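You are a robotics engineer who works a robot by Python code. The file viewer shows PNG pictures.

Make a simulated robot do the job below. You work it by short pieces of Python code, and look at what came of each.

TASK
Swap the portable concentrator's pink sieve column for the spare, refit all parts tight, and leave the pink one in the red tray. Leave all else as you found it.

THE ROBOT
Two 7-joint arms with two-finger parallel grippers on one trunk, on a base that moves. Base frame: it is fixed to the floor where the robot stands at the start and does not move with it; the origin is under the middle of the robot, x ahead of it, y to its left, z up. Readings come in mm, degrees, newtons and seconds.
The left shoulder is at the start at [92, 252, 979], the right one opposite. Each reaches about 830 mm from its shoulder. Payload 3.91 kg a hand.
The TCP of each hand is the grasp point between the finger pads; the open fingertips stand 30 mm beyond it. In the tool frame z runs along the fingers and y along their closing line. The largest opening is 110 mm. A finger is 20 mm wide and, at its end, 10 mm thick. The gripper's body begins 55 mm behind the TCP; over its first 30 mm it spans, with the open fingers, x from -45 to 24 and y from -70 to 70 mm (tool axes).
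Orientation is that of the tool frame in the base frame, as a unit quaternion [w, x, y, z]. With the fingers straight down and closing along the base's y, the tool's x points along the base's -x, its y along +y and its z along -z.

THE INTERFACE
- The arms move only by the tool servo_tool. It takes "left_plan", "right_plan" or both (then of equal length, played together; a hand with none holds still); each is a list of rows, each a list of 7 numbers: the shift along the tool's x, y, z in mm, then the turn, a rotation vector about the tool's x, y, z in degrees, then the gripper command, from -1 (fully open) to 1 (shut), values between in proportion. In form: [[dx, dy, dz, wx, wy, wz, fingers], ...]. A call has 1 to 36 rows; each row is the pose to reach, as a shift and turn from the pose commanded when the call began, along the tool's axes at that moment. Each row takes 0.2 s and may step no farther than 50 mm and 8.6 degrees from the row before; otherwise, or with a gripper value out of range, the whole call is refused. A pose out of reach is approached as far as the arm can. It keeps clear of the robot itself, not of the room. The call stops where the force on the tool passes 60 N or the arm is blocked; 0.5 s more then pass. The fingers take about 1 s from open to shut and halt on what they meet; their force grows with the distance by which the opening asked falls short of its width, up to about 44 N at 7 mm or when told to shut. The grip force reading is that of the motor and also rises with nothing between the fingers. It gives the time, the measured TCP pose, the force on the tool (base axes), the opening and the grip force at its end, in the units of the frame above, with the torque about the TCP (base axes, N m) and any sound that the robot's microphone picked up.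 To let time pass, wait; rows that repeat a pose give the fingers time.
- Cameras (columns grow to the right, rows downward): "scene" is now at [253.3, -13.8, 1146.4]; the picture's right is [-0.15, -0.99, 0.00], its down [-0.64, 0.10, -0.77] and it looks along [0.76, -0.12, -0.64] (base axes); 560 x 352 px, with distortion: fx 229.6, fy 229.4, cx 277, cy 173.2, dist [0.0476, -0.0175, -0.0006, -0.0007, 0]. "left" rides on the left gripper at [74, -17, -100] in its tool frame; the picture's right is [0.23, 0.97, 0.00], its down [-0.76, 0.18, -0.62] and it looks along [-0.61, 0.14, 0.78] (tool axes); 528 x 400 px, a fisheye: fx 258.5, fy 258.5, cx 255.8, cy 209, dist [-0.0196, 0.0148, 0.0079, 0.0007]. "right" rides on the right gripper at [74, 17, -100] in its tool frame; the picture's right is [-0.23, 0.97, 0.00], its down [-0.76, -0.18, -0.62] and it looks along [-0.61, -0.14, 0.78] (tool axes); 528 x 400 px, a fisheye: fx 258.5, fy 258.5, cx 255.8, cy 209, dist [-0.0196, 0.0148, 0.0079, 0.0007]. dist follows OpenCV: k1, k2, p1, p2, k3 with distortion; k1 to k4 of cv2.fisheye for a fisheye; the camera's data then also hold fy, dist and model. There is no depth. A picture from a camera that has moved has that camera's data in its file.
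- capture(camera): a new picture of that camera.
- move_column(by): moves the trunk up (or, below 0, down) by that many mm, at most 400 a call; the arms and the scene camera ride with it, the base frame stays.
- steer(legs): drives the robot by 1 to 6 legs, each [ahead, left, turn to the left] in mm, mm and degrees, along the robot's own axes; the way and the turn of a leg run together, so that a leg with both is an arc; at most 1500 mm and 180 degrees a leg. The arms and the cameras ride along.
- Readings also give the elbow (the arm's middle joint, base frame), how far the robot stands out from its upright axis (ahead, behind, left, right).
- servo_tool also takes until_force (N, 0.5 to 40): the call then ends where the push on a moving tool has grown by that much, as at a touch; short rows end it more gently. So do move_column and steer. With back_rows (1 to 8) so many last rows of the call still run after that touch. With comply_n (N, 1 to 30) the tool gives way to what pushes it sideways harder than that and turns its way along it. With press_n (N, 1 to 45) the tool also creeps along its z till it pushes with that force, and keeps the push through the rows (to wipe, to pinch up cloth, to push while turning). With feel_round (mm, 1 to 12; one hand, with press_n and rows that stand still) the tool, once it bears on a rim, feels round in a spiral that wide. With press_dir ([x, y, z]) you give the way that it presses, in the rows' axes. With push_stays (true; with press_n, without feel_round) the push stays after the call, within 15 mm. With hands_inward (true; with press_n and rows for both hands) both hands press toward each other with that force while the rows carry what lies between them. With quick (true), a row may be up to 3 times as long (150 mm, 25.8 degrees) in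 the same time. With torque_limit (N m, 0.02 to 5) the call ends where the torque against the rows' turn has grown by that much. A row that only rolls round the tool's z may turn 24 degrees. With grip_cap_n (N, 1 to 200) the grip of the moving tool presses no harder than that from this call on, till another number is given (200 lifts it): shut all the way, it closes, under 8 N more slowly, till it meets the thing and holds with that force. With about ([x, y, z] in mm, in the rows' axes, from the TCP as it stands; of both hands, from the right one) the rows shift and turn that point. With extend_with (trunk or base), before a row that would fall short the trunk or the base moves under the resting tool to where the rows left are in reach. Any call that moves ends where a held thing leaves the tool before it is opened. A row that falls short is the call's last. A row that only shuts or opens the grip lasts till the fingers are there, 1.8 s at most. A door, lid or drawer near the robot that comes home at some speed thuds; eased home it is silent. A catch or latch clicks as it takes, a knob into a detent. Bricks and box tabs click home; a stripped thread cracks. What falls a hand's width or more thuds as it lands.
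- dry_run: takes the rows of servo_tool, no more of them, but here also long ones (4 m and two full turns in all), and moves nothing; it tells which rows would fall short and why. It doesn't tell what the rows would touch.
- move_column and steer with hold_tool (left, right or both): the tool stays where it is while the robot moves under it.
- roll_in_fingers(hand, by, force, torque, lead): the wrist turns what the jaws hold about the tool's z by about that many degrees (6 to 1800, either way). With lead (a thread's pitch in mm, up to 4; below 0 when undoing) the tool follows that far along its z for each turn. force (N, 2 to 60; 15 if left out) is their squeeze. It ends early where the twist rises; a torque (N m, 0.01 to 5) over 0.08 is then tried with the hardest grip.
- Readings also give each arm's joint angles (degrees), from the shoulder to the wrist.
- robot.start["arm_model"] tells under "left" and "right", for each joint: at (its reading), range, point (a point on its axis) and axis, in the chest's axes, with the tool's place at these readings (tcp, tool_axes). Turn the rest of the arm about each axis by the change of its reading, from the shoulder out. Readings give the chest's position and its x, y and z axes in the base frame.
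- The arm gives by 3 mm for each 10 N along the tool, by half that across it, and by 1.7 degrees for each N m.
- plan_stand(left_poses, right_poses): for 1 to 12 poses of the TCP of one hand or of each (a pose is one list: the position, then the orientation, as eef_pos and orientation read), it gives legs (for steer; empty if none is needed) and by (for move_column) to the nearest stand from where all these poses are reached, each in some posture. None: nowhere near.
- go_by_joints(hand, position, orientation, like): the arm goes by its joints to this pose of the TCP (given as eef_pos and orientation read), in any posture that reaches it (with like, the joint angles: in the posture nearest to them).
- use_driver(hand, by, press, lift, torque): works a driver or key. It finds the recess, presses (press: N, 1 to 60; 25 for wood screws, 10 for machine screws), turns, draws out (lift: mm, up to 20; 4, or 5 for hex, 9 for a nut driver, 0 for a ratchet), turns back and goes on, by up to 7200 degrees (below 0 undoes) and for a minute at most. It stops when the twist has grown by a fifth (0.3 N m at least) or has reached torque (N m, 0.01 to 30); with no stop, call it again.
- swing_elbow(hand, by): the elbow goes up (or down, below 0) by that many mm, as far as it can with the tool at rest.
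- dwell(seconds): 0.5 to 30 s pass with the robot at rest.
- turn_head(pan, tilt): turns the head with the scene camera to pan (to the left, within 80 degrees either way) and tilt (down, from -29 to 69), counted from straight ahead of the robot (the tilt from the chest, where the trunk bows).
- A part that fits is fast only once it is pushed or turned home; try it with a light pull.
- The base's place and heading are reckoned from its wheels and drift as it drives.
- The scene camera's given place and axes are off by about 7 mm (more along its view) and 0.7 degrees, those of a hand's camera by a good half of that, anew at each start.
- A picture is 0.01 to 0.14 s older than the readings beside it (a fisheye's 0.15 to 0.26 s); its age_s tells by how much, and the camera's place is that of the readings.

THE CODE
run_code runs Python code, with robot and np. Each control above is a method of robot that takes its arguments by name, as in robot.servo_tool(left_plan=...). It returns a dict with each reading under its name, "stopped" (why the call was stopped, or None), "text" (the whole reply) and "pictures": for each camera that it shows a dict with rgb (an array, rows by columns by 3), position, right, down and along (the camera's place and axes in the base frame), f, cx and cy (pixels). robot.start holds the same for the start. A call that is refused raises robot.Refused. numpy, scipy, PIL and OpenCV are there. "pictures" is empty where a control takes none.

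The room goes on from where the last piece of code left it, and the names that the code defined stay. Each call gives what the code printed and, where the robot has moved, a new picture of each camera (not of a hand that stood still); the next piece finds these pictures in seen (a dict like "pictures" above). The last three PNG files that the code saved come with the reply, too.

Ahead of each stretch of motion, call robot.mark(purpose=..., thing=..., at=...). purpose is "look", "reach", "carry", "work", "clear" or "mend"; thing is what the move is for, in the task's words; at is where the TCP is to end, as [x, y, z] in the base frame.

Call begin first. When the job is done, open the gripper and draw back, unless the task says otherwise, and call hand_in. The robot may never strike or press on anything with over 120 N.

Request:
begin()

```text
The code runs in /workdir/runs/start0.
time_s: 0.0
left_eef_pos: [511.0, 21.1, 1078.9]
left_orientation: [0.0, -0.001, 1.0, -0.001]
left_ft_force: [-0.6, -0.7, 0.9]
left_torque: [0.0, -0.01, -0.04]
left_gripper_width: 110.1
left_finger_force: 0.1
left_joint angles: [152.1, 7.7, -74.5, 69.9, 109.0, -115.2, 70.0]
left_elbow: [389.7, 270.6, 1127.3]
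right_eef_pos: [418.9, -355.9, 1040.7]
right_orientation: [-0.001, 0.0, 1.0, -0.001]
right_ft_force: [-0.2, 0.3, -0.1]
right_torque: [-0.02, 0.03, 0.0]
right_gripper_width: 110.0
right_finger_force: 0.1
right_joint angles: [27.1, 127.5, 32.4, 107.7, 131.1, -94.6, 33.7]
right_elbow: [151.7, -507.0, 1186.8]
trunk travel left (down, up): [-238.0, 277.0]
robot x, y, heading: [2.8, -0.2, 0.3]
stands out: [559.0, 322.0, 343.0, 588.0]
chest position: [75.9, 1.1, 991.2]
chest axes: [[0.8, 0.0, -0.6], [0.0, 1.0, 0.0], [0.6, 0.0, 0.8]]
head pan, tilt: [-8.6, 40.0]
at 0 s; pictures: scene, right, left
```

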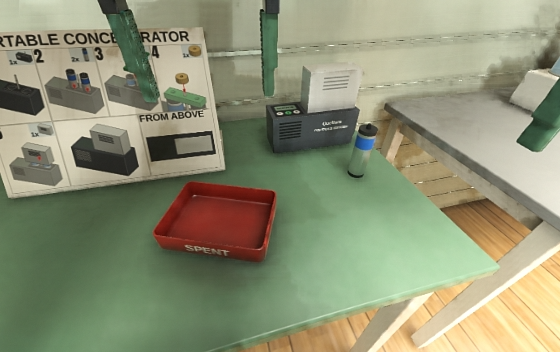

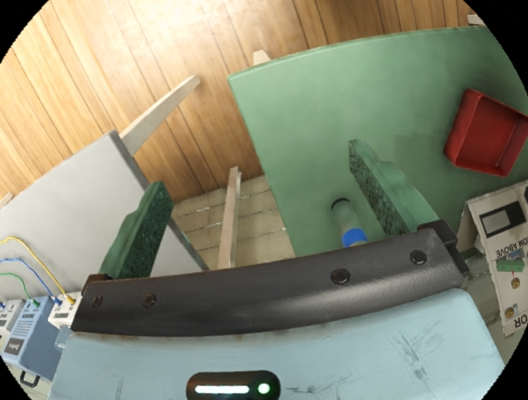

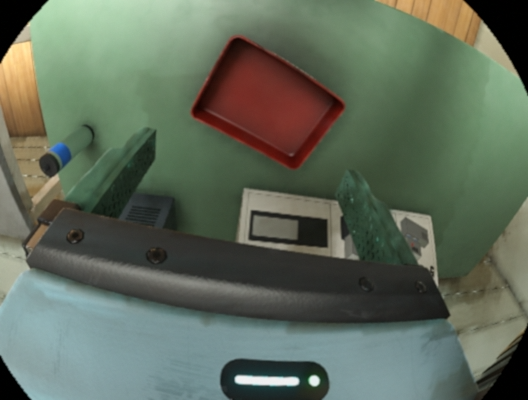

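```python
from PIL import Image
import cv2
print(robot.start.keys())
for k,p in robot.start['pictures'].items():
    print(k,{a:(b if a!='rgb' else b.shape) for a,b in p.items()})
def crop(p,box,s,name):
    im=Image.fromarray(p['rgb'] if isinstance(p,dict) else p).crop(box)
    im=im.resize((int(im.width*s),int(im.height*s)),Image.BICUBIC); im.save(name)
P0=robot.start['pictures']
crop(P0['scene'],(0,10,240,210),5,'a.png')
crop(P0['scene'],(250,50,400,190),7,'b.png')
print(robot.start['arm_model'])
```

```text
dict_keys(['stopped', 'text', 'time_s', 'left_eef_pos', 'left_orientation', 'left_ft_force', 'left_torque', 'left_gripper_width', 'left_finger_force', 'left_joint angles', 'left_elbow', 'right_eef_pos', 'right_orientation', 'right_ft_force', 'right_torque', 'right_gripper_width', 'right_finger_force', 'right_joint angles', 'right_elbow', 'trunk travel left (down, up)', 'robot x, y, heading', 'stands out', 'chest position', 'chest axes', 'head pan, tilt', 'pictures', 'arm_model'])
scene {'position': array([ 253.3,  -13.8, 1146.4]), 'right': array([-0.1502, -0.9887,  0.    ]), 'down': array([-0.6352,  0.0965, -0.7663]), 'along': array([ 0.7576, -0.1151, -0.6425]), 'f': 229.6, 'cx': 277.0, 'cy': 173.2, 'fy': 229.4, 'dist': array([ 0.0476, -0.0175, -0.0006, -0.0007,  0.    ]), 'model': 'radial', 'age_s': 0.098, 'rgb': (352, 560, 3)}
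right {'position': array([ 345.4, -338.9, 1142.8]), 'right': array([2.288e-01, 9.735e-01, 1.000e-04]), 'down': array([ 0.7599, -0.1786,  0.6251]), 'along': array([ 0.6085, -0.143 , -0.7806]), 'f': 258.5, 'cx': 255.8, 'cy': 209.0, 'fy': 258.5, 'dist': array([-0.0196,  0.0148,  0.0079,  0.0007]), 'model': 'fisheye', 'age_s': 0.218, 'rgb': (400, 528, 3)}
left {'position': array([ 437.8,    2.3, 1178. ]), 'right': array([-2.284e-01,  9.735e-01,  2.000e-04]), 'down': array([0.7609, 0.1783, 0.6238]), 'along': array([ 0.6072,  0.1427, -0.7816]), 'f': 258.5, 'cx': 255.8, 'cy': 209.0, 'fy': 258.5, 'dist': array([-0.0196,  0.0148,  0.0079,  0.0007]), 'model': 'fisheye', 'age_s': 0.239, 'rgb': (400, 528, 3)}
{'left': {'at': [152.11, 7.72, -74.45, 69.86, 109.0, -115.17, 70.01], 'range': [[-66.0, 170.0], [-23.0, 147.0], [-147.0, 147.0], [2.0, 144.0], [-164.0, 164.0], [-115.0, 115.0], [-172.0, 172.0]], 'point': [[20.0, 182.0, 0.0], [20.0, 252.0, 0.0], [66.3, 265.4, 87.4], [169.0, 268.1, 298.7], [183.2, 198.1, 372.6], [182.0, 20.6, 482.7], [215.0, 20.6, 438.7]], 'axis': [[0.0, -1.0, 0.0], [-0.8839, 0.0, 0.4677], [-0.4635, -0.1343, -0.8759], [0.8684, -0.2656, -0.4188], [0.006, 0.85, -0.5267], [-0.7516, -0.3436, -0.5631], [-0.5995, -0.0001, 0.8003]], 'slides': [False, False, False, False, False, False, False], 'tcp': [295.9, 20.6, 330.6], 'tool_axes': [[-0.8003, -0.0018, -0.5995], [-0.0015, 1.0, -0.001], [0.5995, 0.0001, -0.8003]]}, 'right': {'at': [27.14, 127.46, 32.41, 107.73, 131.08, -94.61, 33.68], 'range': [[-66.0, 170.0], [-23.0, 147.0], [-147.0, 147.0], [2.0, 144.0], [-164.0, 164.0], [-115.0, 115.0], [-172.0, 172.0]], 'point': [[20.0, -182.0, 0.0], [20.0, -252.0, 0.0], [-7.7, -331.2, 54.0], [-55.6, -506.4, 203.1], [2.0, -471.8, 280.8], [130.5, -356.4, 398.3], [163.6, -356.4, 354.4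]], 'axis': [[0.0, -1.0, 0.0], [-0.8899, 0.0, -0.4562], [-0.2775, -0.7937, 0.5413], [-0.7827, 0.5135, 0.3518], [0.6152, 0.5523, 0.5626], [0.443, -0.8325, 0.3327], [0.6006, 0.0, -0.7996]], 'slides': [False, False, False, False, False, False, False], 'tcp': [244.6, -356.4, 246.4], 'tool_axes': [[-0.7996, 0.0007, -0.6006], [0.0005, 1.0, 0.0004], [0.6006, 0.0, -0.7996]]}}
at 0 s; pictures: a.png, b.png
```

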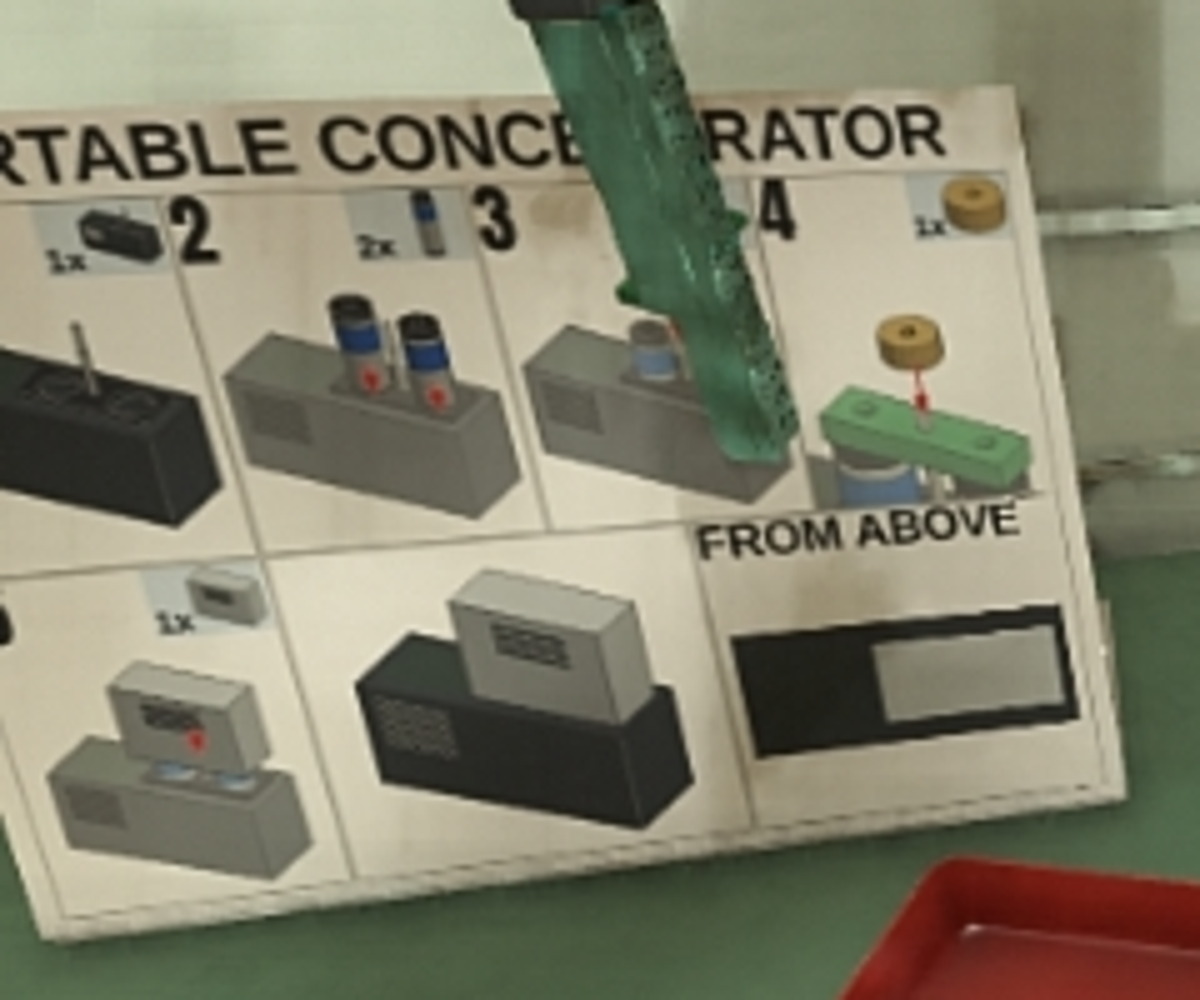

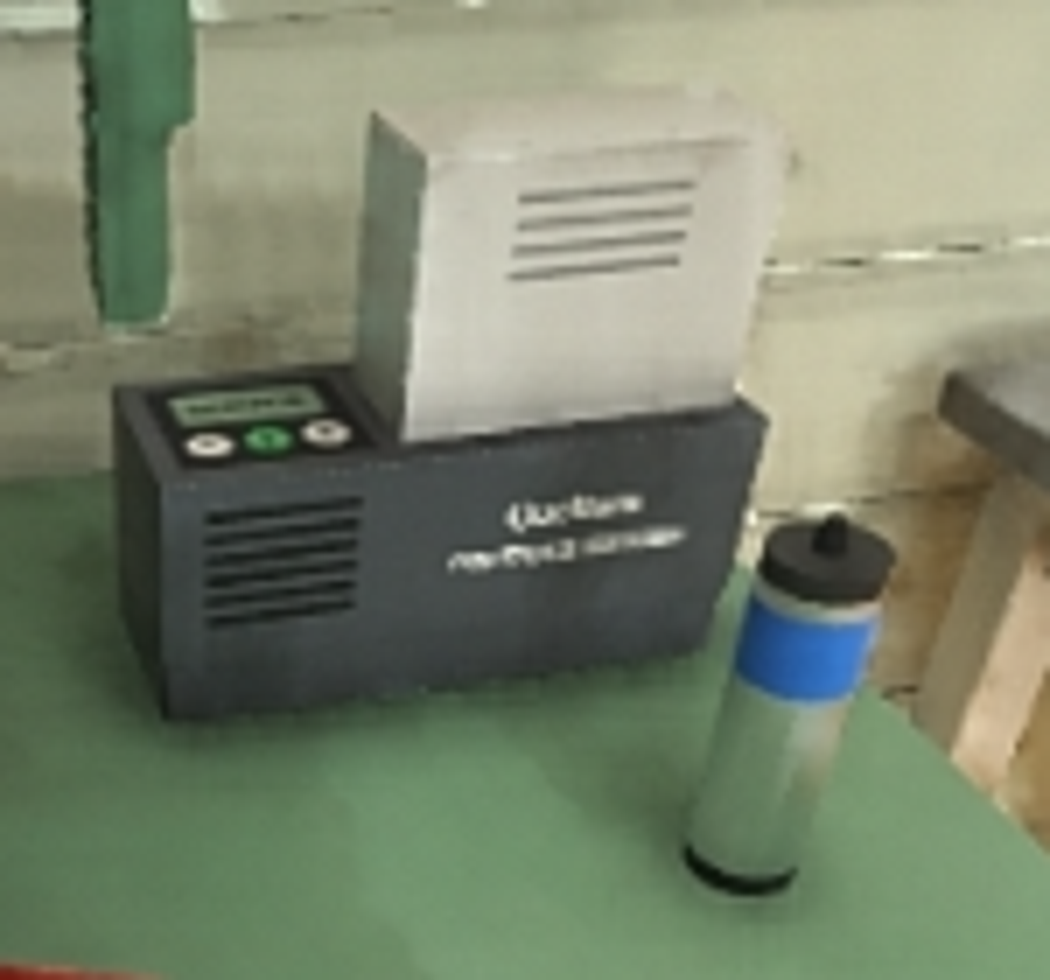

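```python
from scipy.spatial.transform import Rotation as Rot
from scipy.optimize import least_squares
np.set_printoptions(precision=2,suppress=True,linewidth=160)
def KK(p): return np.array([[p['f'],0,p['cx']],[0,p['fy'],p['cy']],[0,0,1.]])
def RC(p): return np.array([p['right'],p['down'],p['along']]).T
def ray(p,u,v):
    a=np.array([[[u,v]]],float)
    if p['model']=='fisheye': n=cv2.fisheye.undistortPoints(a,KK(p),np.array(p['dist'],float))[0,0]
    else: n=cv2.undistortPointsIter(a,KK(p),np.array(p['dist'],float),None,None,(3,100,1e-9))[0,0]
    d=RC(p)@np.array([n[0],n[1],1]); return np.array(p['position'],float),d/np.linalg.norm(d)
def proj(p,X):
    X=np.atleast_2d(np.array(X,float)); c=(X-p['position'])@RC(p)
    if p['model']=='fisheye': r=cv2.fisheye.projectPoints(c[None],np.zeros(3),np.zeros(3),KK(p),np.array(p['dist'],float))[0][0]
    else: r=cv2.projectPoints(c,np.zeros(3),np.zeros(3),KK(p),np.array(p['dist'],float))[0][:,0]
    return r
def onz(p,u,v,z):
    o,d=ray(p,u,v); return o+d*(z-o[2])/d[2]
def tri(obs):
    A=np.zeros((3,3));b=np.zeros(3);R=[]
    for p,u,v in obs:
        o,d=ray(p,u,v);M=np.eye(3)-np.outer(d,d);A+=M;b+=M@o;R.append((o,M))
    X=np.linalg.solve(A,b); return X,[round(float(np.linalg.norm(M@(X-o))),1) for o,M in R]
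from PIL import ImageDraw
def zoom(p,box,s,name,pts=None,lines=None,grid=10,gain=None):
    a=p['rgb']
    if gain: a=(255*(a/255.)**gain).astype(np.uint8)
    im=Image.fromarray(a).crop(box); im=im.resize((int(im.width*s),int(im.height*s)),Image.BICUBIC)
    d=ImageDraw.Draw(im)
    T=lambda q:((q[0]+.5-box[0])*s,(q[1]+.5-box[1])*s)
    if grid:
        for u in range(-(-box[0]//grid)*grid,box[2],grid):
            x=T((u,0))[0]; d.line([(x,0),(x,8)],fill='yellow'); d.text((x+2,8),str(u),fill='yellow')
        for v in range(-(-box[1]//grid)*grid,box[3],grid):
            y=T((0,v))[1]; d.line([(0,y),(8,y)],fill='yellow'); d.text((10,y-5),str(v),fill='yellow')
    if pts is not None:
        for q in proj(p,pts):
            x,y=T(q); d.ellipse([x-2,y-2,x+2,y+2],fill='magenta')
    if lines is not None:
        for L in lines:
            d.line([T(q) for q in proj(p,L)],fill='magenta',width=1)
    im.save(name)
def Z(box,s,x,y): return (box[0]+x/s-.5,box[1]+y/s-.5)
zoom(P0['left'],(20,20,360,260),4,'a.png',grid=20)
zoom(P0['right'],(300,60,528,270),5,'b.png',grid=20)
zoom(P0['scene'],(140,160,300,280),7,'c.png',grid=20)
```

```text
at 0 s; pictures: a.png, b.png, c.png
```

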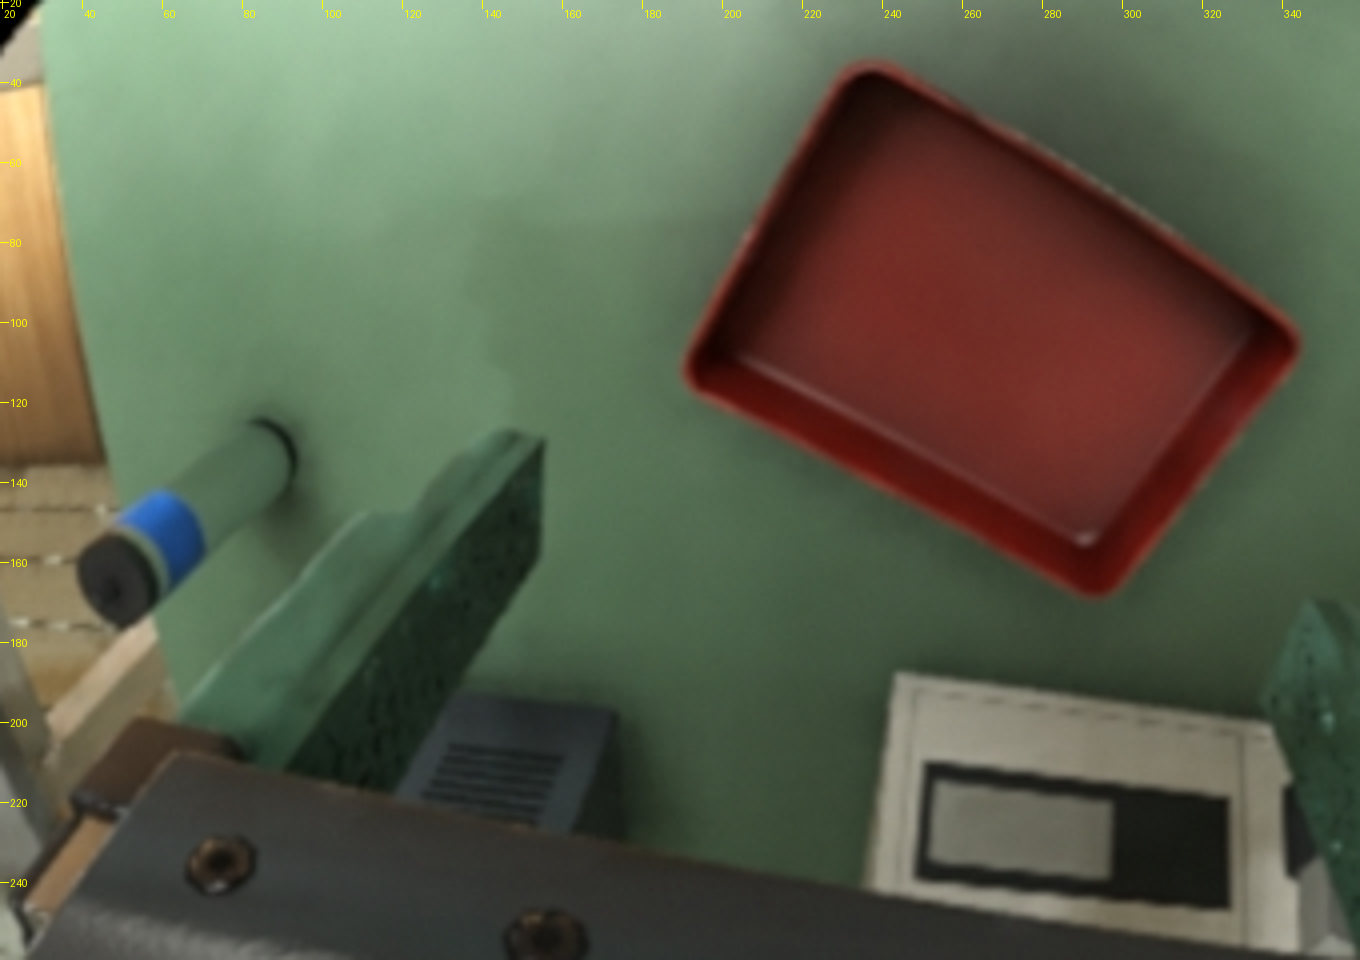

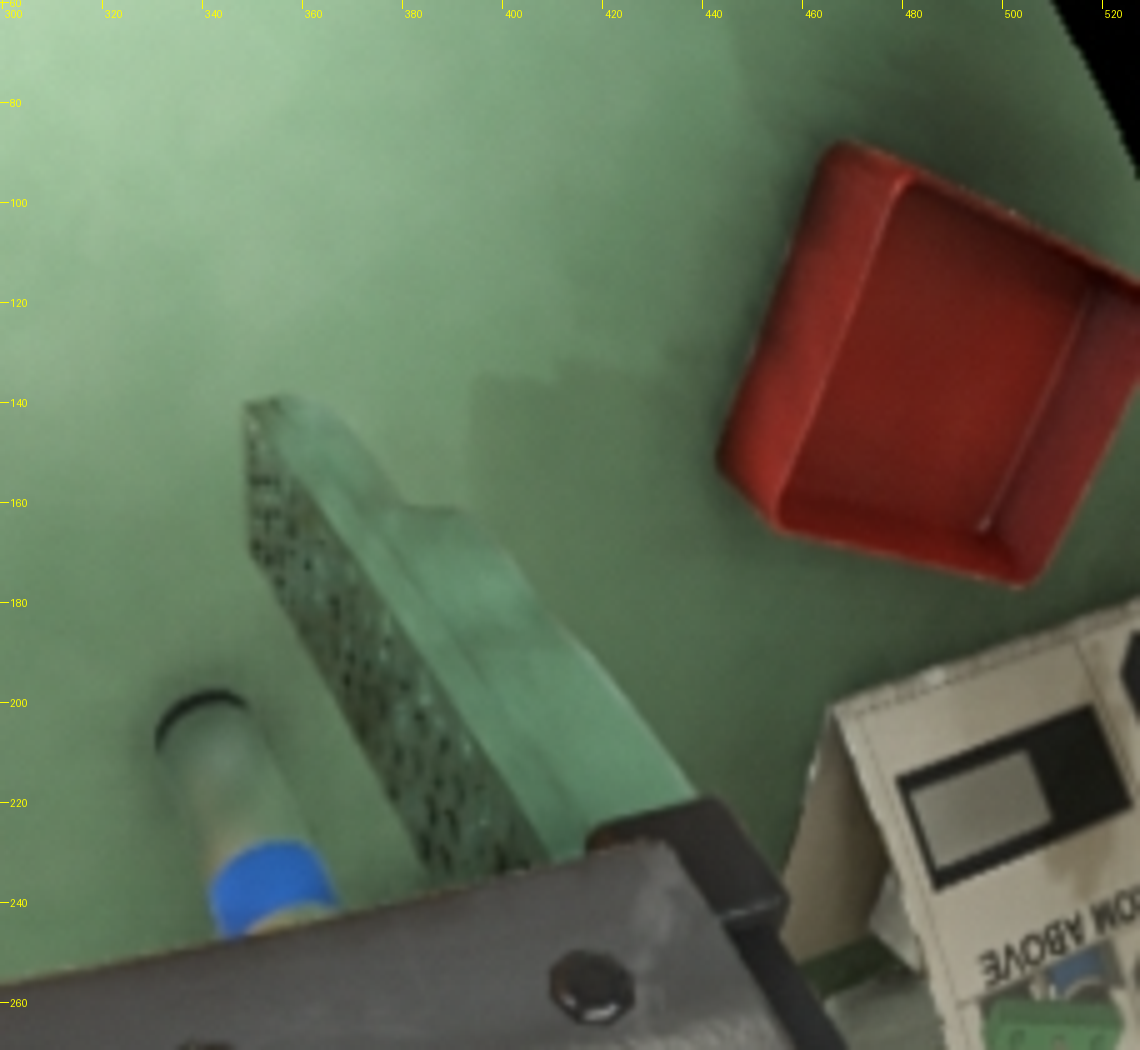

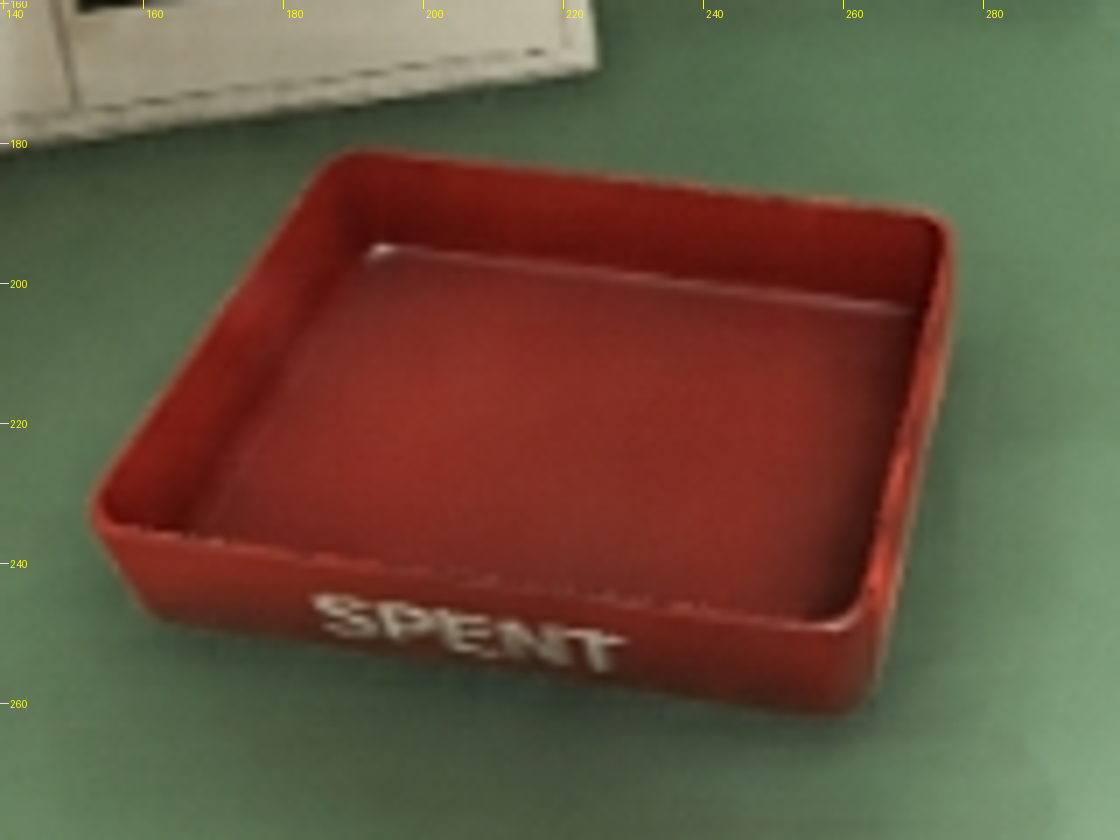

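```python
S,L,R_=P0['scene'],P0['left'],P0['right']
zl=lambda x,y:(L,*Z((20,20),4,x,y)); zr=lambda x,y:(R_,*Z((300,60),5,x,y)); zs=lambda x,y:(S,*Z((140,160),7,x,y)); zb=lambda x,y:(S,*Z((250,50),7,x,y))
print('card corner',tri([zl(897,673),zr(832,708),zs(597,68)]))
print('tray glint',tri([zl(1086,538),zr(985,524),zs(380,250)]))
print('tray far left',tri([zl(1098,595),zr(1027,585),zs(343,153)]))
print('tray far right',tri([zl(688,378),zr(778,525),zs(948,215)]))
print('tray near right',tri([zl(862,64),zr(908,172),zs(855,622)]))
print('tray near left',tri([zl(1298,340),zs(95,520)]))
print('body corner',tri([zl(617,710),zb(168,718)]))
print('spare top',tri([zl(113,582),zb(830,553)]))
print('spare bot',tri([zl(262,462),zb(740,860),zr(205,735)]))
print('table corner',tri([(R_,228,77),(S,498,266)]))
```

```text
card corner (array([690.77,  41.77, 802.31]), [3.1, 1.7, 3.2])
tray glint (array([604.42, 100.69, 809.07]), [2.5, 1.3, 3.4])
tray far left (array([615.32, 105.23, 837.3 ]), [3.4, 2.0, 4.0])
tray far right (array([559.88, -58.23, 844.3 ]), [2.7, 2.2, 1.8])
tray near right (array([444.39, -21.47, 841.13]), [1.9, 1.4, 1.6])
tray near left (array([493.77, 139.95, 844.79]), [2.1, 2.1])
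body corner (array([723.15, -78.25, 818.63]), [2.0, 2.0])
spare top (array([ 623.55, -250.84,  924.63]), [1.8, 1.8])
spare bot (array([ 632.99, -257.59,  806.59]), [2.9, 3.6, 1.9])
table corner (array([ 391.05, -387.69,  794.2 ]), [1.0, 1.0])
at 0 s; pictures: none, as the robot has not moved
```

```python
zt=803
A=onz(*zb(168,718),zt);B=onz(*zb(702,650),zt);C=onz(*zb(122,622),zt)
print(A,B,C,np.linalg.norm(B-A),np.linalg.norm(C-A),np.degrees(np.arctan2(*(B-A)[1::-1])))
def fr(x,y,th): 
    u=np.array([np.cos(th),np.sin(th),0]);v=np.array([-np.sin(th),np.cos(th),0]);return lambda a,b,c:np.array([x,y,zt])+a*u+b*v+np.array([0,0,c])
def res(q):
    x,y,th,l,w,h,a0,a1,b0,H=q;F=fr(x,y,th)
    pts=[(F(0,0,0),(168,718)),(F(l,0,0),(702,650)),(F(0,w,0),(122,622)),(F(0,0,h),(162,482)),(F(l,0,h),(768,420)),(F(0,w,h),(112,387)),
    (F(a0,b0,h),(402,442)),(F(a1,b0,h),(735,403)),(F(a0,w-b0,h),(355,370)),(F(a0,b0,H),(427,158)),(F(a1,b0,H),(788,135)),(F(a0,w-b0,H),(373,108)),(F(a1,w-b0,H),(715,88))]
    return np.concatenate([proj(S,X)[0]-np.array(zb(*u)[1:]) for X,u in pts])
r=least_squares(res,[740,-80,-1.5,200,70,90,70,190,10,180]);print(r.x,np.degrees(r.x[2]),r.fun)
x,y,th,l,w,h,a0,a1,b0,H=r.x;F=fr(x,y,th)
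print('cover top centre',F((a0+a1)/2,w/2,H))
print('table edges',[onz(S,*u,zt) for u in [(498,266),(378,150),(205,351),(228,122),(262,119)]])
print('spare',onz(*zb(740,862),zt))
```

```text
[744.63 -79.2  803.  ] [ 758.91 -293.54  803.  ] [814.78 -70.2  803.  ] 214.81893941005873 70.72277518785732 -86.1890712867526
[741.75 -77.18  -1.5  218.2   76.97  97.61  87.97 210.73  10.75 188.55] -85.70734771332843 [-0.61  0.69  0.55  0.12  0.27 -0.71 -0.26 -0.2  -0.57 -0.74  0.62 -0.11  0.05 -0.27 -0.7   0.21 -0.07  0.82  0.14  0.54  0.81 -0.46 -0.02  0.42 -0.24 -0.37]
cover top centre [ 791.31 -223.23  991.55]
table edges [array([ 386.68, -378.51,  803.  ]), array([ 712.  , -351.43,  803.  ]), array([343.79,  59.34, 803.  ]), array([929.81,  39.55, 803.  ]), array([934.8 , -68.41, 803.  ])]
spare [ 632.85 -255.32  803.  ]
at 0 s; pictures: none, as the robot has not moved
```

```python
def Rdown(yaw):
    # yaw: direction of the tool's y (closing line) in the base, degrees
    y=np.array([np.cos(np.radians(yaw)),np.sin(np.radians(yaw)),0]);z=np.array([0,0,-1.]);return np.array([np.cross(y,z),y,z]).T
def q_of(R): q=Rot.from_matrix(R).as_quat(); return [q[3],q[0],q[1],q[2]]
def R_of(q): return Rot.from_quat([q[1],q[2],q[3],q[0]]).as_matrix()
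def pose(p,R): return [float(a) for a in list(p)+q_of(R)]
for yaw in (4.3,184.3):
    Rr=Rdown(yaw)
    ps=[pose(p,Rr) for p in [(791,-223,1110),(791,-223,960),(791,-190,1080),(633,-255,900),(530,40,900),(620,-130,835)]]
    print(yaw,robot.plan_stand(right_poses=ps)['text'])
    print(yaw,robot.plan_stand(right_poses=ps[:3])['text'])
```

```text
4.3 legs: [[225.0, 0.0, 0.0], [0.0, 0.0, 15.0]]
by: 0.0
4.3 legs: [[225.0, 0.0, 0.0], [0.0, 0.0, 15.0]]
by: 0.0
184.3 legs: [[225.0, 0.0, 0.0], [0.0, 0.0, 15.0]]
by: 0.0
184.3 legs: [[225.0, 0.0, 0.0], [0.0, 0.0, 15.0]]
by: 0.0
at 0 s; pictures: scene
```

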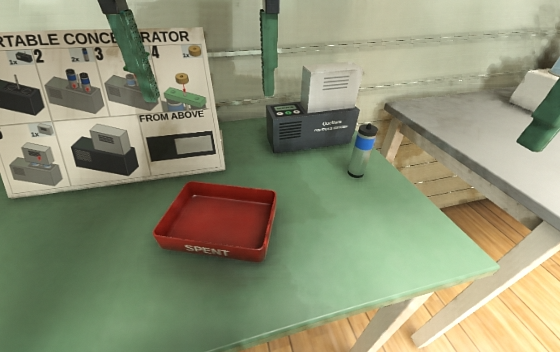

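```python
zoom(R_,(180,0,528,130),3.5,'a.png',grid=20)
zoom(S,(300,230,560,352),4,'b.png',grid=20)
zoom(L,(360,0,528,100),6,'c.png',grid=20)
for u in [(253,53),(267,51),(256,0),(350,0),(430,0),(470,20)]: print(u,onz(R_,*u,0),onz(R_,*u,300))
for u in [(400,0),(450,0),(500,40)]: print(u,onz(L,*u,0),onz(L,*u,300))
for u in [(378,0),(440,25),(528,65)]: print(u,onz(L,*u,803))
```

```text
(253, 53) [ 419.37 -368.31    0.  ] [ 399.95 -360.59  300.  ]
(267, 51) [ 423.65 -309.21    0.  ] [ 403.11 -317.    300.  ]
(256, 0) [ 192.63 -302.16    0.  ] [ 232.74 -311.8   300.  ]
(350, 0) [246.13  85.17   0.  ] [272.19 -26.16 300.  ]
(430, 0) [242.7  490.52   0.  ] [269.66 272.79 300.  ]
(470, 20) [324.52 740.61   0.  ] [330.   457.22 300.  ]
(400, 0) [ 41.98 571.99   0.  ] [142.78 426.91 300.  ]
(450, 0) [-102.45  828.86    0.  ] [ 35.14 618.36 300.  ]
(500, 40) [-105.22 1249.03    0.  ] [ 33.07 931.53 300.  ]
(378, 0) [328.15 151.32 803.  ]
(440, 25) [313.16 263.34 803.  ]
(528, 65) [260.53 503.35 803.  ]
at 0 s; pictures: a.png, b.png, c.png
```

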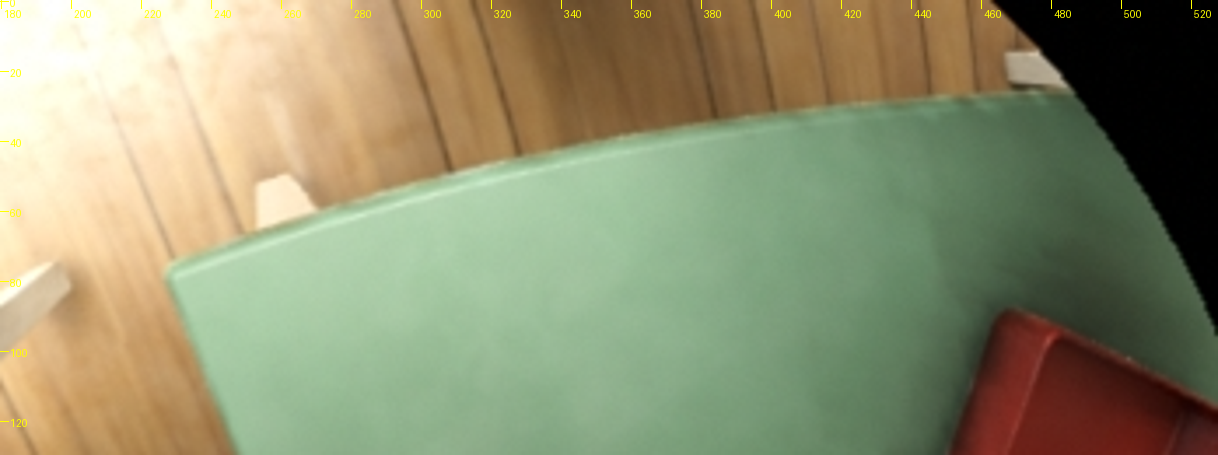

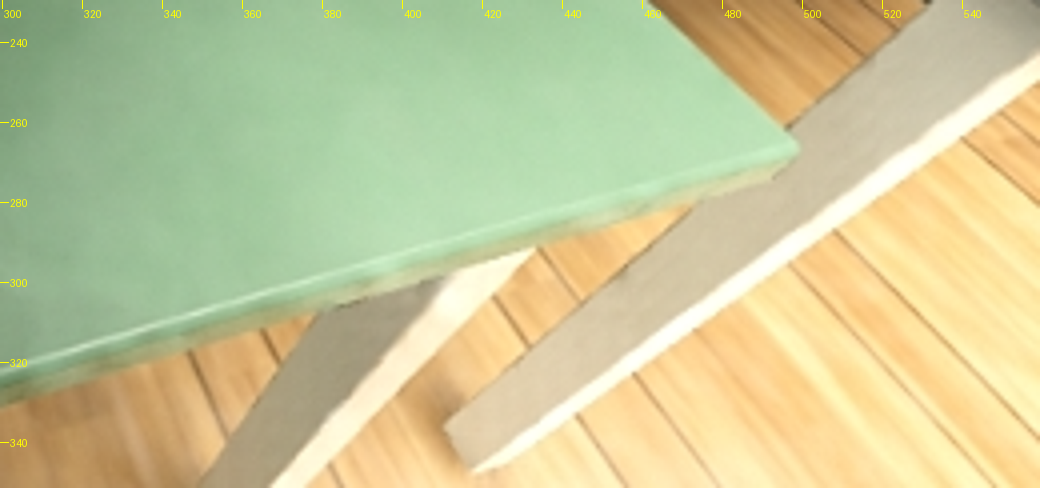

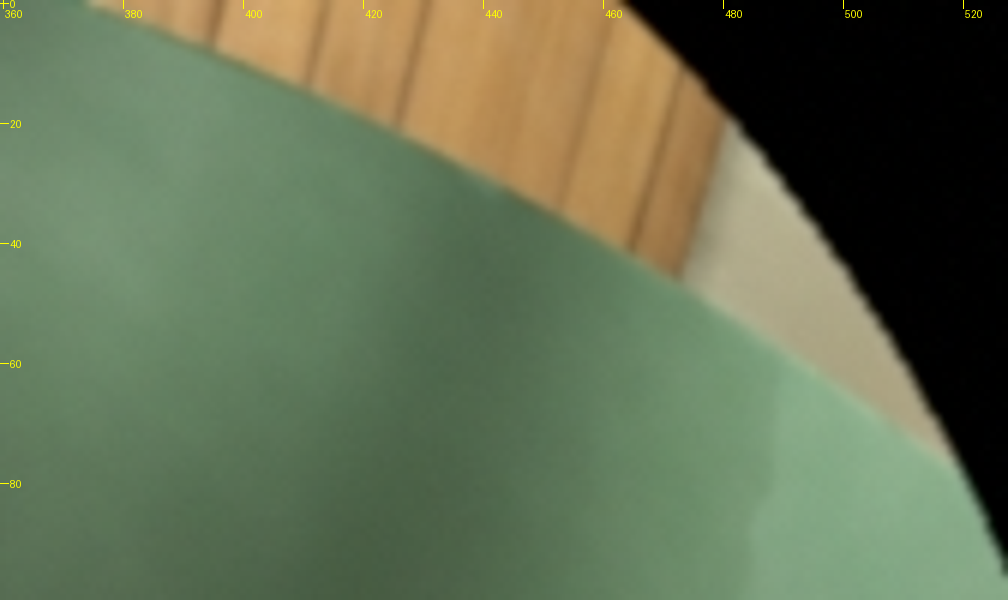

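```python
from scipy.spatial.transform import Slerp
ST=dict(robot.start)
def upd(r):
    for k,v in r.items():
        if k not in('pictures',): ST[k]=v
    return r
def cur(h='right'): return np.array(ST[h+'_eef_pos'],float),R_of(ST[h+'_orientation'])
def g_of(w): return float(np.clip(1-2*w/110,-1,1))
def row(p0,R0,p,R,g): return [float(a) for a in list(R0.T@(np.array(p,float)-p0))+list(Rot.from_matrix(R0.T@R).as_rotvec(degrees=True))+[g]]
def show(r,h='right'):
    p,R=np.array(r[h+'_eef_pos']),R_of(r[h+'_orientation'])
    print('t',r['time_s'],'stop:',r['stopped'],'| p',p,'yaw %.1f'%(np.degrees(np.arctan2(R[1,1],R[0,1]))%360),'z',np.round(R[:,2],3).tolist(),'| F',r[h+'_ft_force'],'T',r[h+'_torque'],'w',r[h+'_gripper_width'],'gf',r[h+'_finger_force'],'\n  q',r[h+'_joint angles'],'elb',r[h+'_elbow'])
    known=('time_s','left_','right_','trunk travel','robot x','stands out','chest','head pan')
    for l in r['text'].split('\n'):
        if not l.startswith(known) or 'mean' in l: print('  >',l)
p0,R0=cur()
for fw,turn in [(120,15),(150,5),(150,15),(180,5),(180,15),(210,5)]:
    Rb=Rot.from_euler('z',-turn,degrees=True).as_matrix()
    T=lambda p:Rb@(np.array(p,float)-[fw,0,0])
    rows=[row(p0,R0,T(p),Rb@Rdown(184.3),-1) for p in [(791,-223,1040),(791,-223,960),(791,-223,1090),(791,-223,1110)]]
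    print(fw,turn,robot.dry_run(right_plan=rows)['text'])
```

```text
120 15 every row is in reach
150 5 right hand would fall short: row 1, 3, 4 (row 1: joint 2, 6 at its end (1 is at the shoulder); short by 9.0 mm and 4.0 degrees; another posture of the arm reaches the last pose; with extend_with the robot looks for a place from which the rows are in reach)
150 15 every row is in reach
180 5 right hand would fall short: row 3, 4 (row 3: joint 2, 6 at its end (1 is at the shoulder); short by 20.0 mm and 0.0 degrees; another posture of the arm reaches the last pose; with extend_with the robot looks for a place from which the rows are in reach)
180 15 every row is in reach
210 5 every row is in reach
at 0 s; pictures: scene
```

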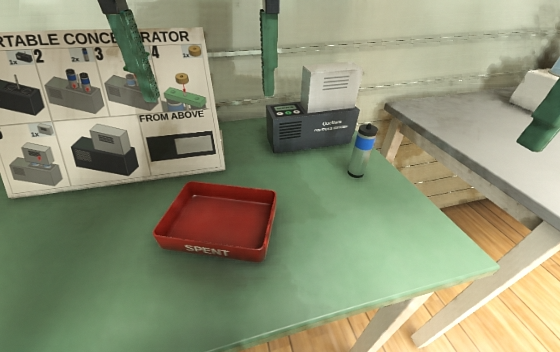

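```python
robot.mark(purpose='reach',thing="concentrator's cover",at=[791,-223,985])
r=upd(robot.move_column(by=90)); print(r['text'])
```

```text
time_s: 1.6
left_eef_pos: [511.1, 20.6, 1167.7]
left_orientation: [-0.002, -0.001, 1.0, 0.001]
left_ft_force: [0.0, 0.4, 0.1]
left_torque: [0.0, 0.0, 0.01]
left_gripper_width: 110.1
left_finger_force: 0.1
left_joint angles: [148.4, 6.2, -76.2, 64.5, 108.5, -115.2, 65.8]
left_elbow: [370.6, 260.5, 1215.7]
right_eef_pos: [419.2, -356.3, 1130.1]
right_orientation: [-0.002, 0.001, 1.0, -0.001]
right_ft_force: [-0.8, -0.3, -0.4]
right_torque: [-0.01, -0.04, 0.01]
right_gripper_width: 110.0
right_finger_force: 0.1
right_joint angles: [20.8, 130.5, 31.4, 104.2, 132.4, -93.4, 31.1]
right_elbow: [145.3, -492.9, 1281.4]
trunk travel left (down, up): [-328.0, 187.0]
robot x, y, heading: [2.9, -0.2, 0.3]
stands out: [561.0, 311.0, 334.0, 576.0]
chest position: [60.1, -1.0, 1074.2]
chest axes: [[0.8466, 0.0001, -0.5322], [0.0, 1.0, 0.0001], [0.5322, 0.0, 0.8466]]
head pan, tilt: [-8.6, 40.0]
at 2 s; pictures: scene, right, left
```

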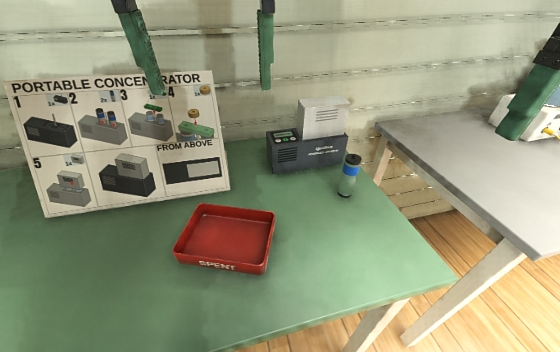

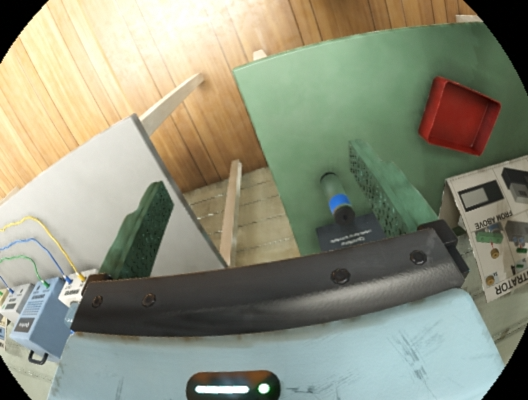

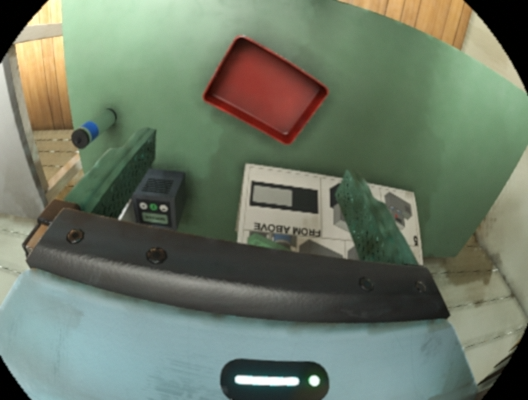

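```python
P1=dict(seen)
zoom(P1['scene'],(0,65,235,220),5.5,'a.png',grid=0)
p0,R0=cur()
for fw,turn in [(100,15),(130,15),(150,5),(150,10),(180,5),(180,10),(210,5)]:
    Rb=Rot.from_euler('z',-turn,degrees=True).as_matrix()
    T=lambda p:Rb@(np.array(p,float)-[fw,0,0])
    rows=[row(p0,R0,T(p),Rb@Rdown(184.3),-1) for p in [(791,-223,1040),(791,-223,960),(791,-223,1110),(633,-255,1050),(633,-255,920),(530,40,900),(620,-130,835),(500,-250,835)]]
    print(fw,turn,robot.dry_run(right_plan=rows)['text'])
```

```text
100 15 right hand would fall short: row 6 (row 6: joint 2 at its end (1 is at the shoulder); short by 34.0 mm and 0.0 degrees; another posture of the arm reaches the last pose; with extend_with the robot looks for a place from which the rows are in reach)
130 15 right hand would fall short: row 6, 8 (row 6: joint 2 at its end (1 is at the shoulder); short by 37.0 mm and 0.0 degrees; the last pose is in reach with the trunk moved by 50.0 mm; with extend_with the robot looks for a place from which the rows are in reach)
150 5 right hand would fall short: row 3, 6, 7 (row 3: joint 2 at its end (1 is at the shoulder); short by 55.0 mm and 0.0 degrees; another posture of the arm reaches the last pose; with extend_with the robot looks for a place from which the rows are in reach)
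150 10 right hand would fall short: row 6, 7, 8 (row 6: joint 2 at its end (1 is at the shoulder); short by 77.0 mm and 0.0 degrees; the last pose is in reach with the trunk moved by 50.0 mm; with extend_with the robot looks for a place from which the rows are in reach)
180 5 right hand would fall short: row 6, 7, 8 (row 6: joint 2 at its end (1 is at the shoulder); short by 115.0 mm and 0.0 degrees; the last pose is in reach with the trunk moved by 100.0 mm; with extend_with the robot looks for a place from which the rows are in reach)
180 10 right hand would fall short: row 6, 7, 8 (row 6: joint 2 at its end (1 is at the shoulder); short by 82.0 mm and 0.0 degrees; the last pose is in reach with the trunk moved by 100.0 mm; with extend_with the robot looks for a place from which the rows are in reach)
210 5 right hand would fall short: row 6, 7, 8 (row 6: joint 2 at its end (1 is at the shoulder); short by 118.0 mm and 0.0 degrees; the last pose is in reach with the trunk moved by 100.0 mm; with extend_with the robot looks for a place from which the rows are in reach)
at 2 s; pictures: scene, a.png
```

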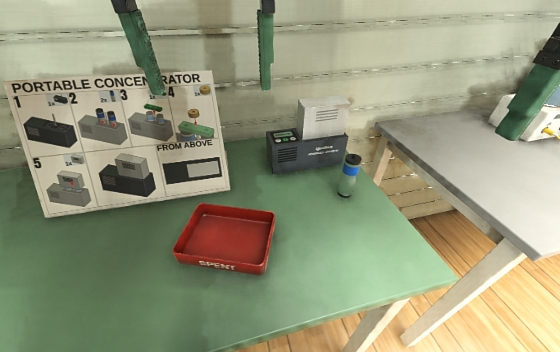

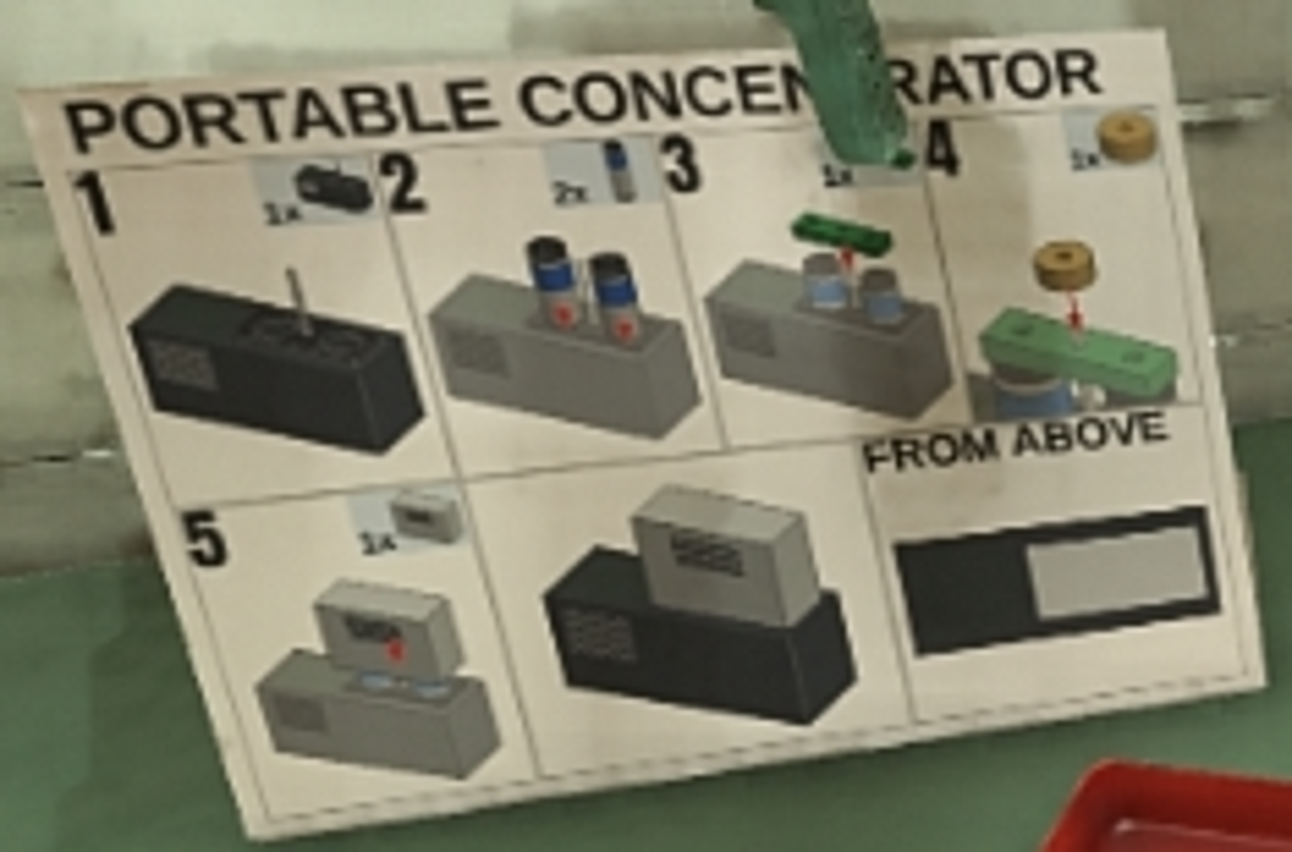

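```python
AM=robot.start['arm_model']
def fk(h,q,chest=None):
    m=AM[h];Rr=np.eye(3);t=np.zeros(3);pts=[]
    for i in range(7):
        a=np.array(m['axis'][i]);a=a/np.linalg.norm(a);p=np.array(m['point'][i]);pts.append(Rr@p+t)
        Ri=Rot.from_rotvec(a*np.radians(q[i]-m['at'][i])).as_matrix()
        t=Rr@(p-Ri@p)+t;Rr=Rr@Ri
    cp,cR=chest if chest else (np.array(ST['chest position']),np.array(ST['chest axes']).T)
    return cp+cR@(Rr@np.array(m['tcp'])+t),cR@Rr@np.array(m['tool_axes']).T,[cp+cR@p for p in pts]
print(fk('right',ST['right_joint angles'])[:2])
def ik(h,p,R,q0,chest=None,wm=1.0):
    rg=np.array(AM[h]['range']);mid=rg.mean(1);hw=(rg[:,1]-rg[:,0])/2
    def f(q):
        a,b,_=fk(h,q,chest);return np.r_[a-p,5*Rot.from_matrix(b@R.T).as_rotvec(degrees=True),wm*2*((q-mid)/hw)**3]
    r=least_squares(f,np.clip(q0,rg[:,0]+1,rg[:,1]-1),bounds=(rg[:,0],rg[:,1]),max_nfev=60);return r.x,np.linalg.norm(r.fun[:6]),fk(h,r.x,chest)[2][3]
def chest_after(fw,lf,turn):
    Rb=Rot.from_euler('z',turn,degrees=True).as_matrix();return (Rb@np.array(ST['chest position'])+[fw,lf,0],Rb@np.array(ST['chest axes']).T)
for st in [(150,0,15),(180,0,10)]:
    ch=chest_after(*st);q=np.array([130,40,-60,60,90,-90,0.])
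    print(st)
    for p in [(791,-223,1040),(791,-223,960),(791,-223,1110),(633,-255,1050),(633,-255,920),(530,40,900),(620,-130,835),(500,-250,835)]:
        best=None
        for s in ([q] if p!=(791,-223,1040) else [np.array([130,40,a,60,b,c,0.]) for a in(-70,70) for b in(-90,90) for c in (-90,90)]):
            o=ik('right',np.array(p,float),Rdown(184.3),s,ch)
            if p==(791,-223,1040): print('   seed',o[0],round(o[1],1),o[2])
            sc=o[1]-o[2][2]*1e-4
            if best is None or sc<best[0]:best=(sc,o)
        q=best[1][0];print(p,q,round(best[1][1],1),best[1][2])
```

```text
(array([ 419.71, -357.16, 1129.86]), array([[-1.,  0., -0.],
       [ 0.,  1.,  0.],
       [ 0.,  0., -1.]]))
(150, 0, 15)
   seed [ 131.71   26.13 -147.      2.   -164.   -115.    -88.68] 281.8 [ 619.55 -272.7  1089.44]
   seed [144.68  52.31 -95.57  80.31 -78.39 104.38 129.5 ] 0.0 [ 557.1  -406.57 1147.78]
   seed [ 142.7    52.42  -92.47   80.35  100.23 -105.67  -50.24] 0.0 [ 558.97 -406.47 1141.84]
   seed [131.01 -23.    74.08  80.3   84.84 110.36  41.32] 0.1 [ 565.08  -43.61 1120.59]
   seed [ 124.3   -23.     64.33  108.03  -95.59 -115.    172.  ] 168.0 [ 568.16  -41.05 1088.46]
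   seed [144.68  52.3  -95.58  80.31 -78.39 104.38 129.5 ] 0.0 [ 557.1  -406.57 1147.79]
   seed [ 142.7    52.42  -92.47   80.35  100.23 -105.67  -50.23] 0.0 [ 558.97 -406.47 1141.84]
   seed [151.25 -23.   105.96  80.31  63.18  91.06  46.92] 0.0 [ 535.13  -51.65 1210.8 ]
(791, -223, 1040) [144.68  52.3  -95.58  80.31 -78.39 104.38 129.5 ] 0.0 [ 557.1  -406.57 1147.79]
(791, -223, 960) [134.79  55.68 -93.7   86.2  -83.34  97.19 131.41] 0.0 [ 557.27 -419.89 1108.02]
(791, -223, 1110) [152.73  47.45 -97.89  71.68 -74.74 110.38 126.24] 0.0 [ 555.59 -386.27 1185.55]
(633, -255, 1050) [142.96  72.76 -80.94 116.8  -70.31 112.52 149.2 ] 0.0 [ 482.93 -492.71 1112.97]
(633, -255, 920) [120.43  78.63 -79.13 125.39 -84.94  97.68 147.77] 0.0 [ 464.28 -509.5  1066.27]
(530, 40, 900) [ 170.      7.21 -135.04  119.93  -47.46   44.15  172.  ] 18.0 [ 526.3  -182.58 1296.  ]
(620, -130, 835) [115.48  58.14 -89.69 125.83 -96.    87.73 168.49] 0.0 [ 551.98 -430.46 1040.25]
(500, -250, 835) [ 44.23  84.85 -20.71 144.   -96.24  89.88 156.21] 34.1 [ 410.15 -534.41 1029.78]
(180, 0, 10)
   seed [ 133.01   19.39 -147.      2.   -164.   -115.    -86.43] 279.5 [ 629.88 -274.11 1098.88]
   seed [145.    47.6  -96.12  83.15 -75.92 102.52 131.98] 0.0 [ 563.91 -418.33 1156.22]
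   seed [ 142.74   47.74  -92.6    83.19  102.43 -104.13  -47.63] 0.0 [ 566.36 -418.43 1148.7 ]
   seed [129.41 -23.    70.82  73.52  89.22 115.    43.81] 32.6 [ 590.66  -78.96 1113.44]
   seed [ 126.03  -23.     66.98  103.67  -95.12 -115.    172.  ] 173.6 [ 592.5   -77.96 1096.73]
   seed [145.01  47.6  -96.13  83.15 -75.92 102.52 131.98] 0.0 [ 563.91 -418.33 1156.23]
   seed [ 142.74   47.74  -92.59   83.19  102.43 -104.14  -47.63] 0.0 [ 566.36 -418.43 1148.68]
   seed [166.33 -23.   131.44  83.14  46.99  78.93  55.12] 0.0 [ 517.08  -86.51 1268.94]
(791, -223, 1040) [145.01  47.6  -96.13  83.15 -75.92 102.52 131.98] 0.0 [ 563.91 -418.33 1156.23]
(791, -223, 960) [135.57  50.69 -94.89  88.96 -81.62  95.66 134.02] 0.0 [ 565.96 -431.11 1115.27]
(791, -223, 1110) [152.66  43.14 -97.77  74.71 -71.75 108.49 128.73] 0.0 [ 560.91 -398.8  1193.58]
(633, -255, 1050) [145.23  67.7  -83.6  118.91 -67.95 109.48 151.25] 0.0 [ 489.47 -503.52 1126.88]
(633, -255, 920) [125.14  72.97 -84.21 127.63 -84.01  96.31 150.74] 0.0 [ 477.35 -518.73 1073.05]
(530, 40, 900) [ 170.      1.67 -130.48  119.21  -45.42   43.6   172.  ] 20.5 [ 532.12 -181.48 1297.54]
(620, -130, 835) [ 145.44   45.07 -124.82  127.05  -87.11   66.2   172.  ] 0.5 [ 572.78 -409.26 1147.52]
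(500, -250, 835) [ 70.05  76.79 -45.42 144.   -96.93  95.55 158.47] 43.1 [ 430.18 -536.85  999.99]
at 2 s; pictures: none, as the robot has not moved
```

```python
Rb=Rot.from_euler('z',-15,degrees=True).as_matrix()
pt=Rb@(np.array([788,-223,1085.])-[130,0,0]);Rt=Rb@Rdown(184.3)
q,e,el=ik('right',pt,Rt,np.array([142,52,-92,80,100,-105,-50.]));print(q,e,el)
robot.mark(purpose='reach',thing="concentrator's cover",at=[791,-223,985])
r=upd(robot.go_by_joints(hand='right',position=pt.tolist(),orientation=[float(a) for a in q_of(Rt)],like=q.tolist()));show(r)
```

```text
[ 147.67   47.02  -94.63   69.76  101.72 -109.15  -55.3 ] 0.018270520629155355 [ 302.63 -476.09 1168.45]
t 7.2 stop: None | p [ 577.6 -386.2 1085.6] yaw 169.3 z [-0.0, -0.003, -1.0] | F [-0.4, 0.0, -0.8] T [0.01, 0.0, -0.01] w 110.0 gf 0.0 
  q [147.3, 46.9, -94.3, 69.5, 101.3, -109.4, -55.5] elb [301.1, -475.4, 1169.2]
at 7 s; pictures: scene, right
```

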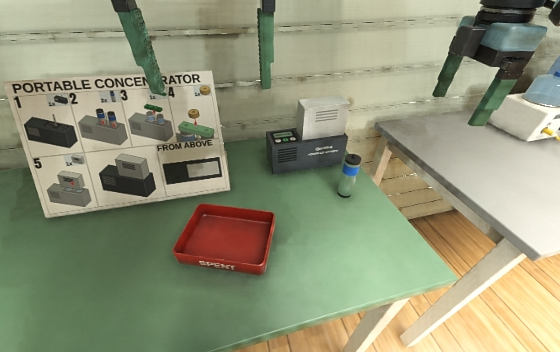

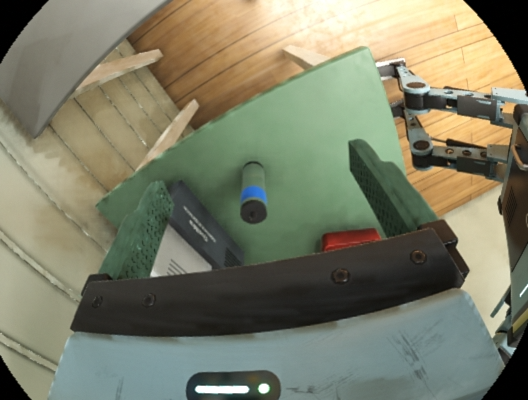

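```python
P2=dict(seen)
def ony(p,u,v,y):
    o,d=ray(p,u,v);return o+d*(y-o[1])/d[1]
for u,y in [((400,88),-140),((378,65),-140),((412,145),100),((500,100),-140),((510,170),0),((497,205),100)]: print(u,ony(P2['right'],*u,y))
```

```text
(400, 88) [ 141.4  -140.    359.05]
(378, 65) [  42.87 -140.    -33.6 ]
(412, 145) [126.26 100.   361.23]
(500, 100) [ -58.59 -140.    645.17]
(510, 170) [  9.34   0.   771.65]
(497, 205) [ 49.13 100.   784.76]
at 7 s; pictures: none, as the robot has not moved
```

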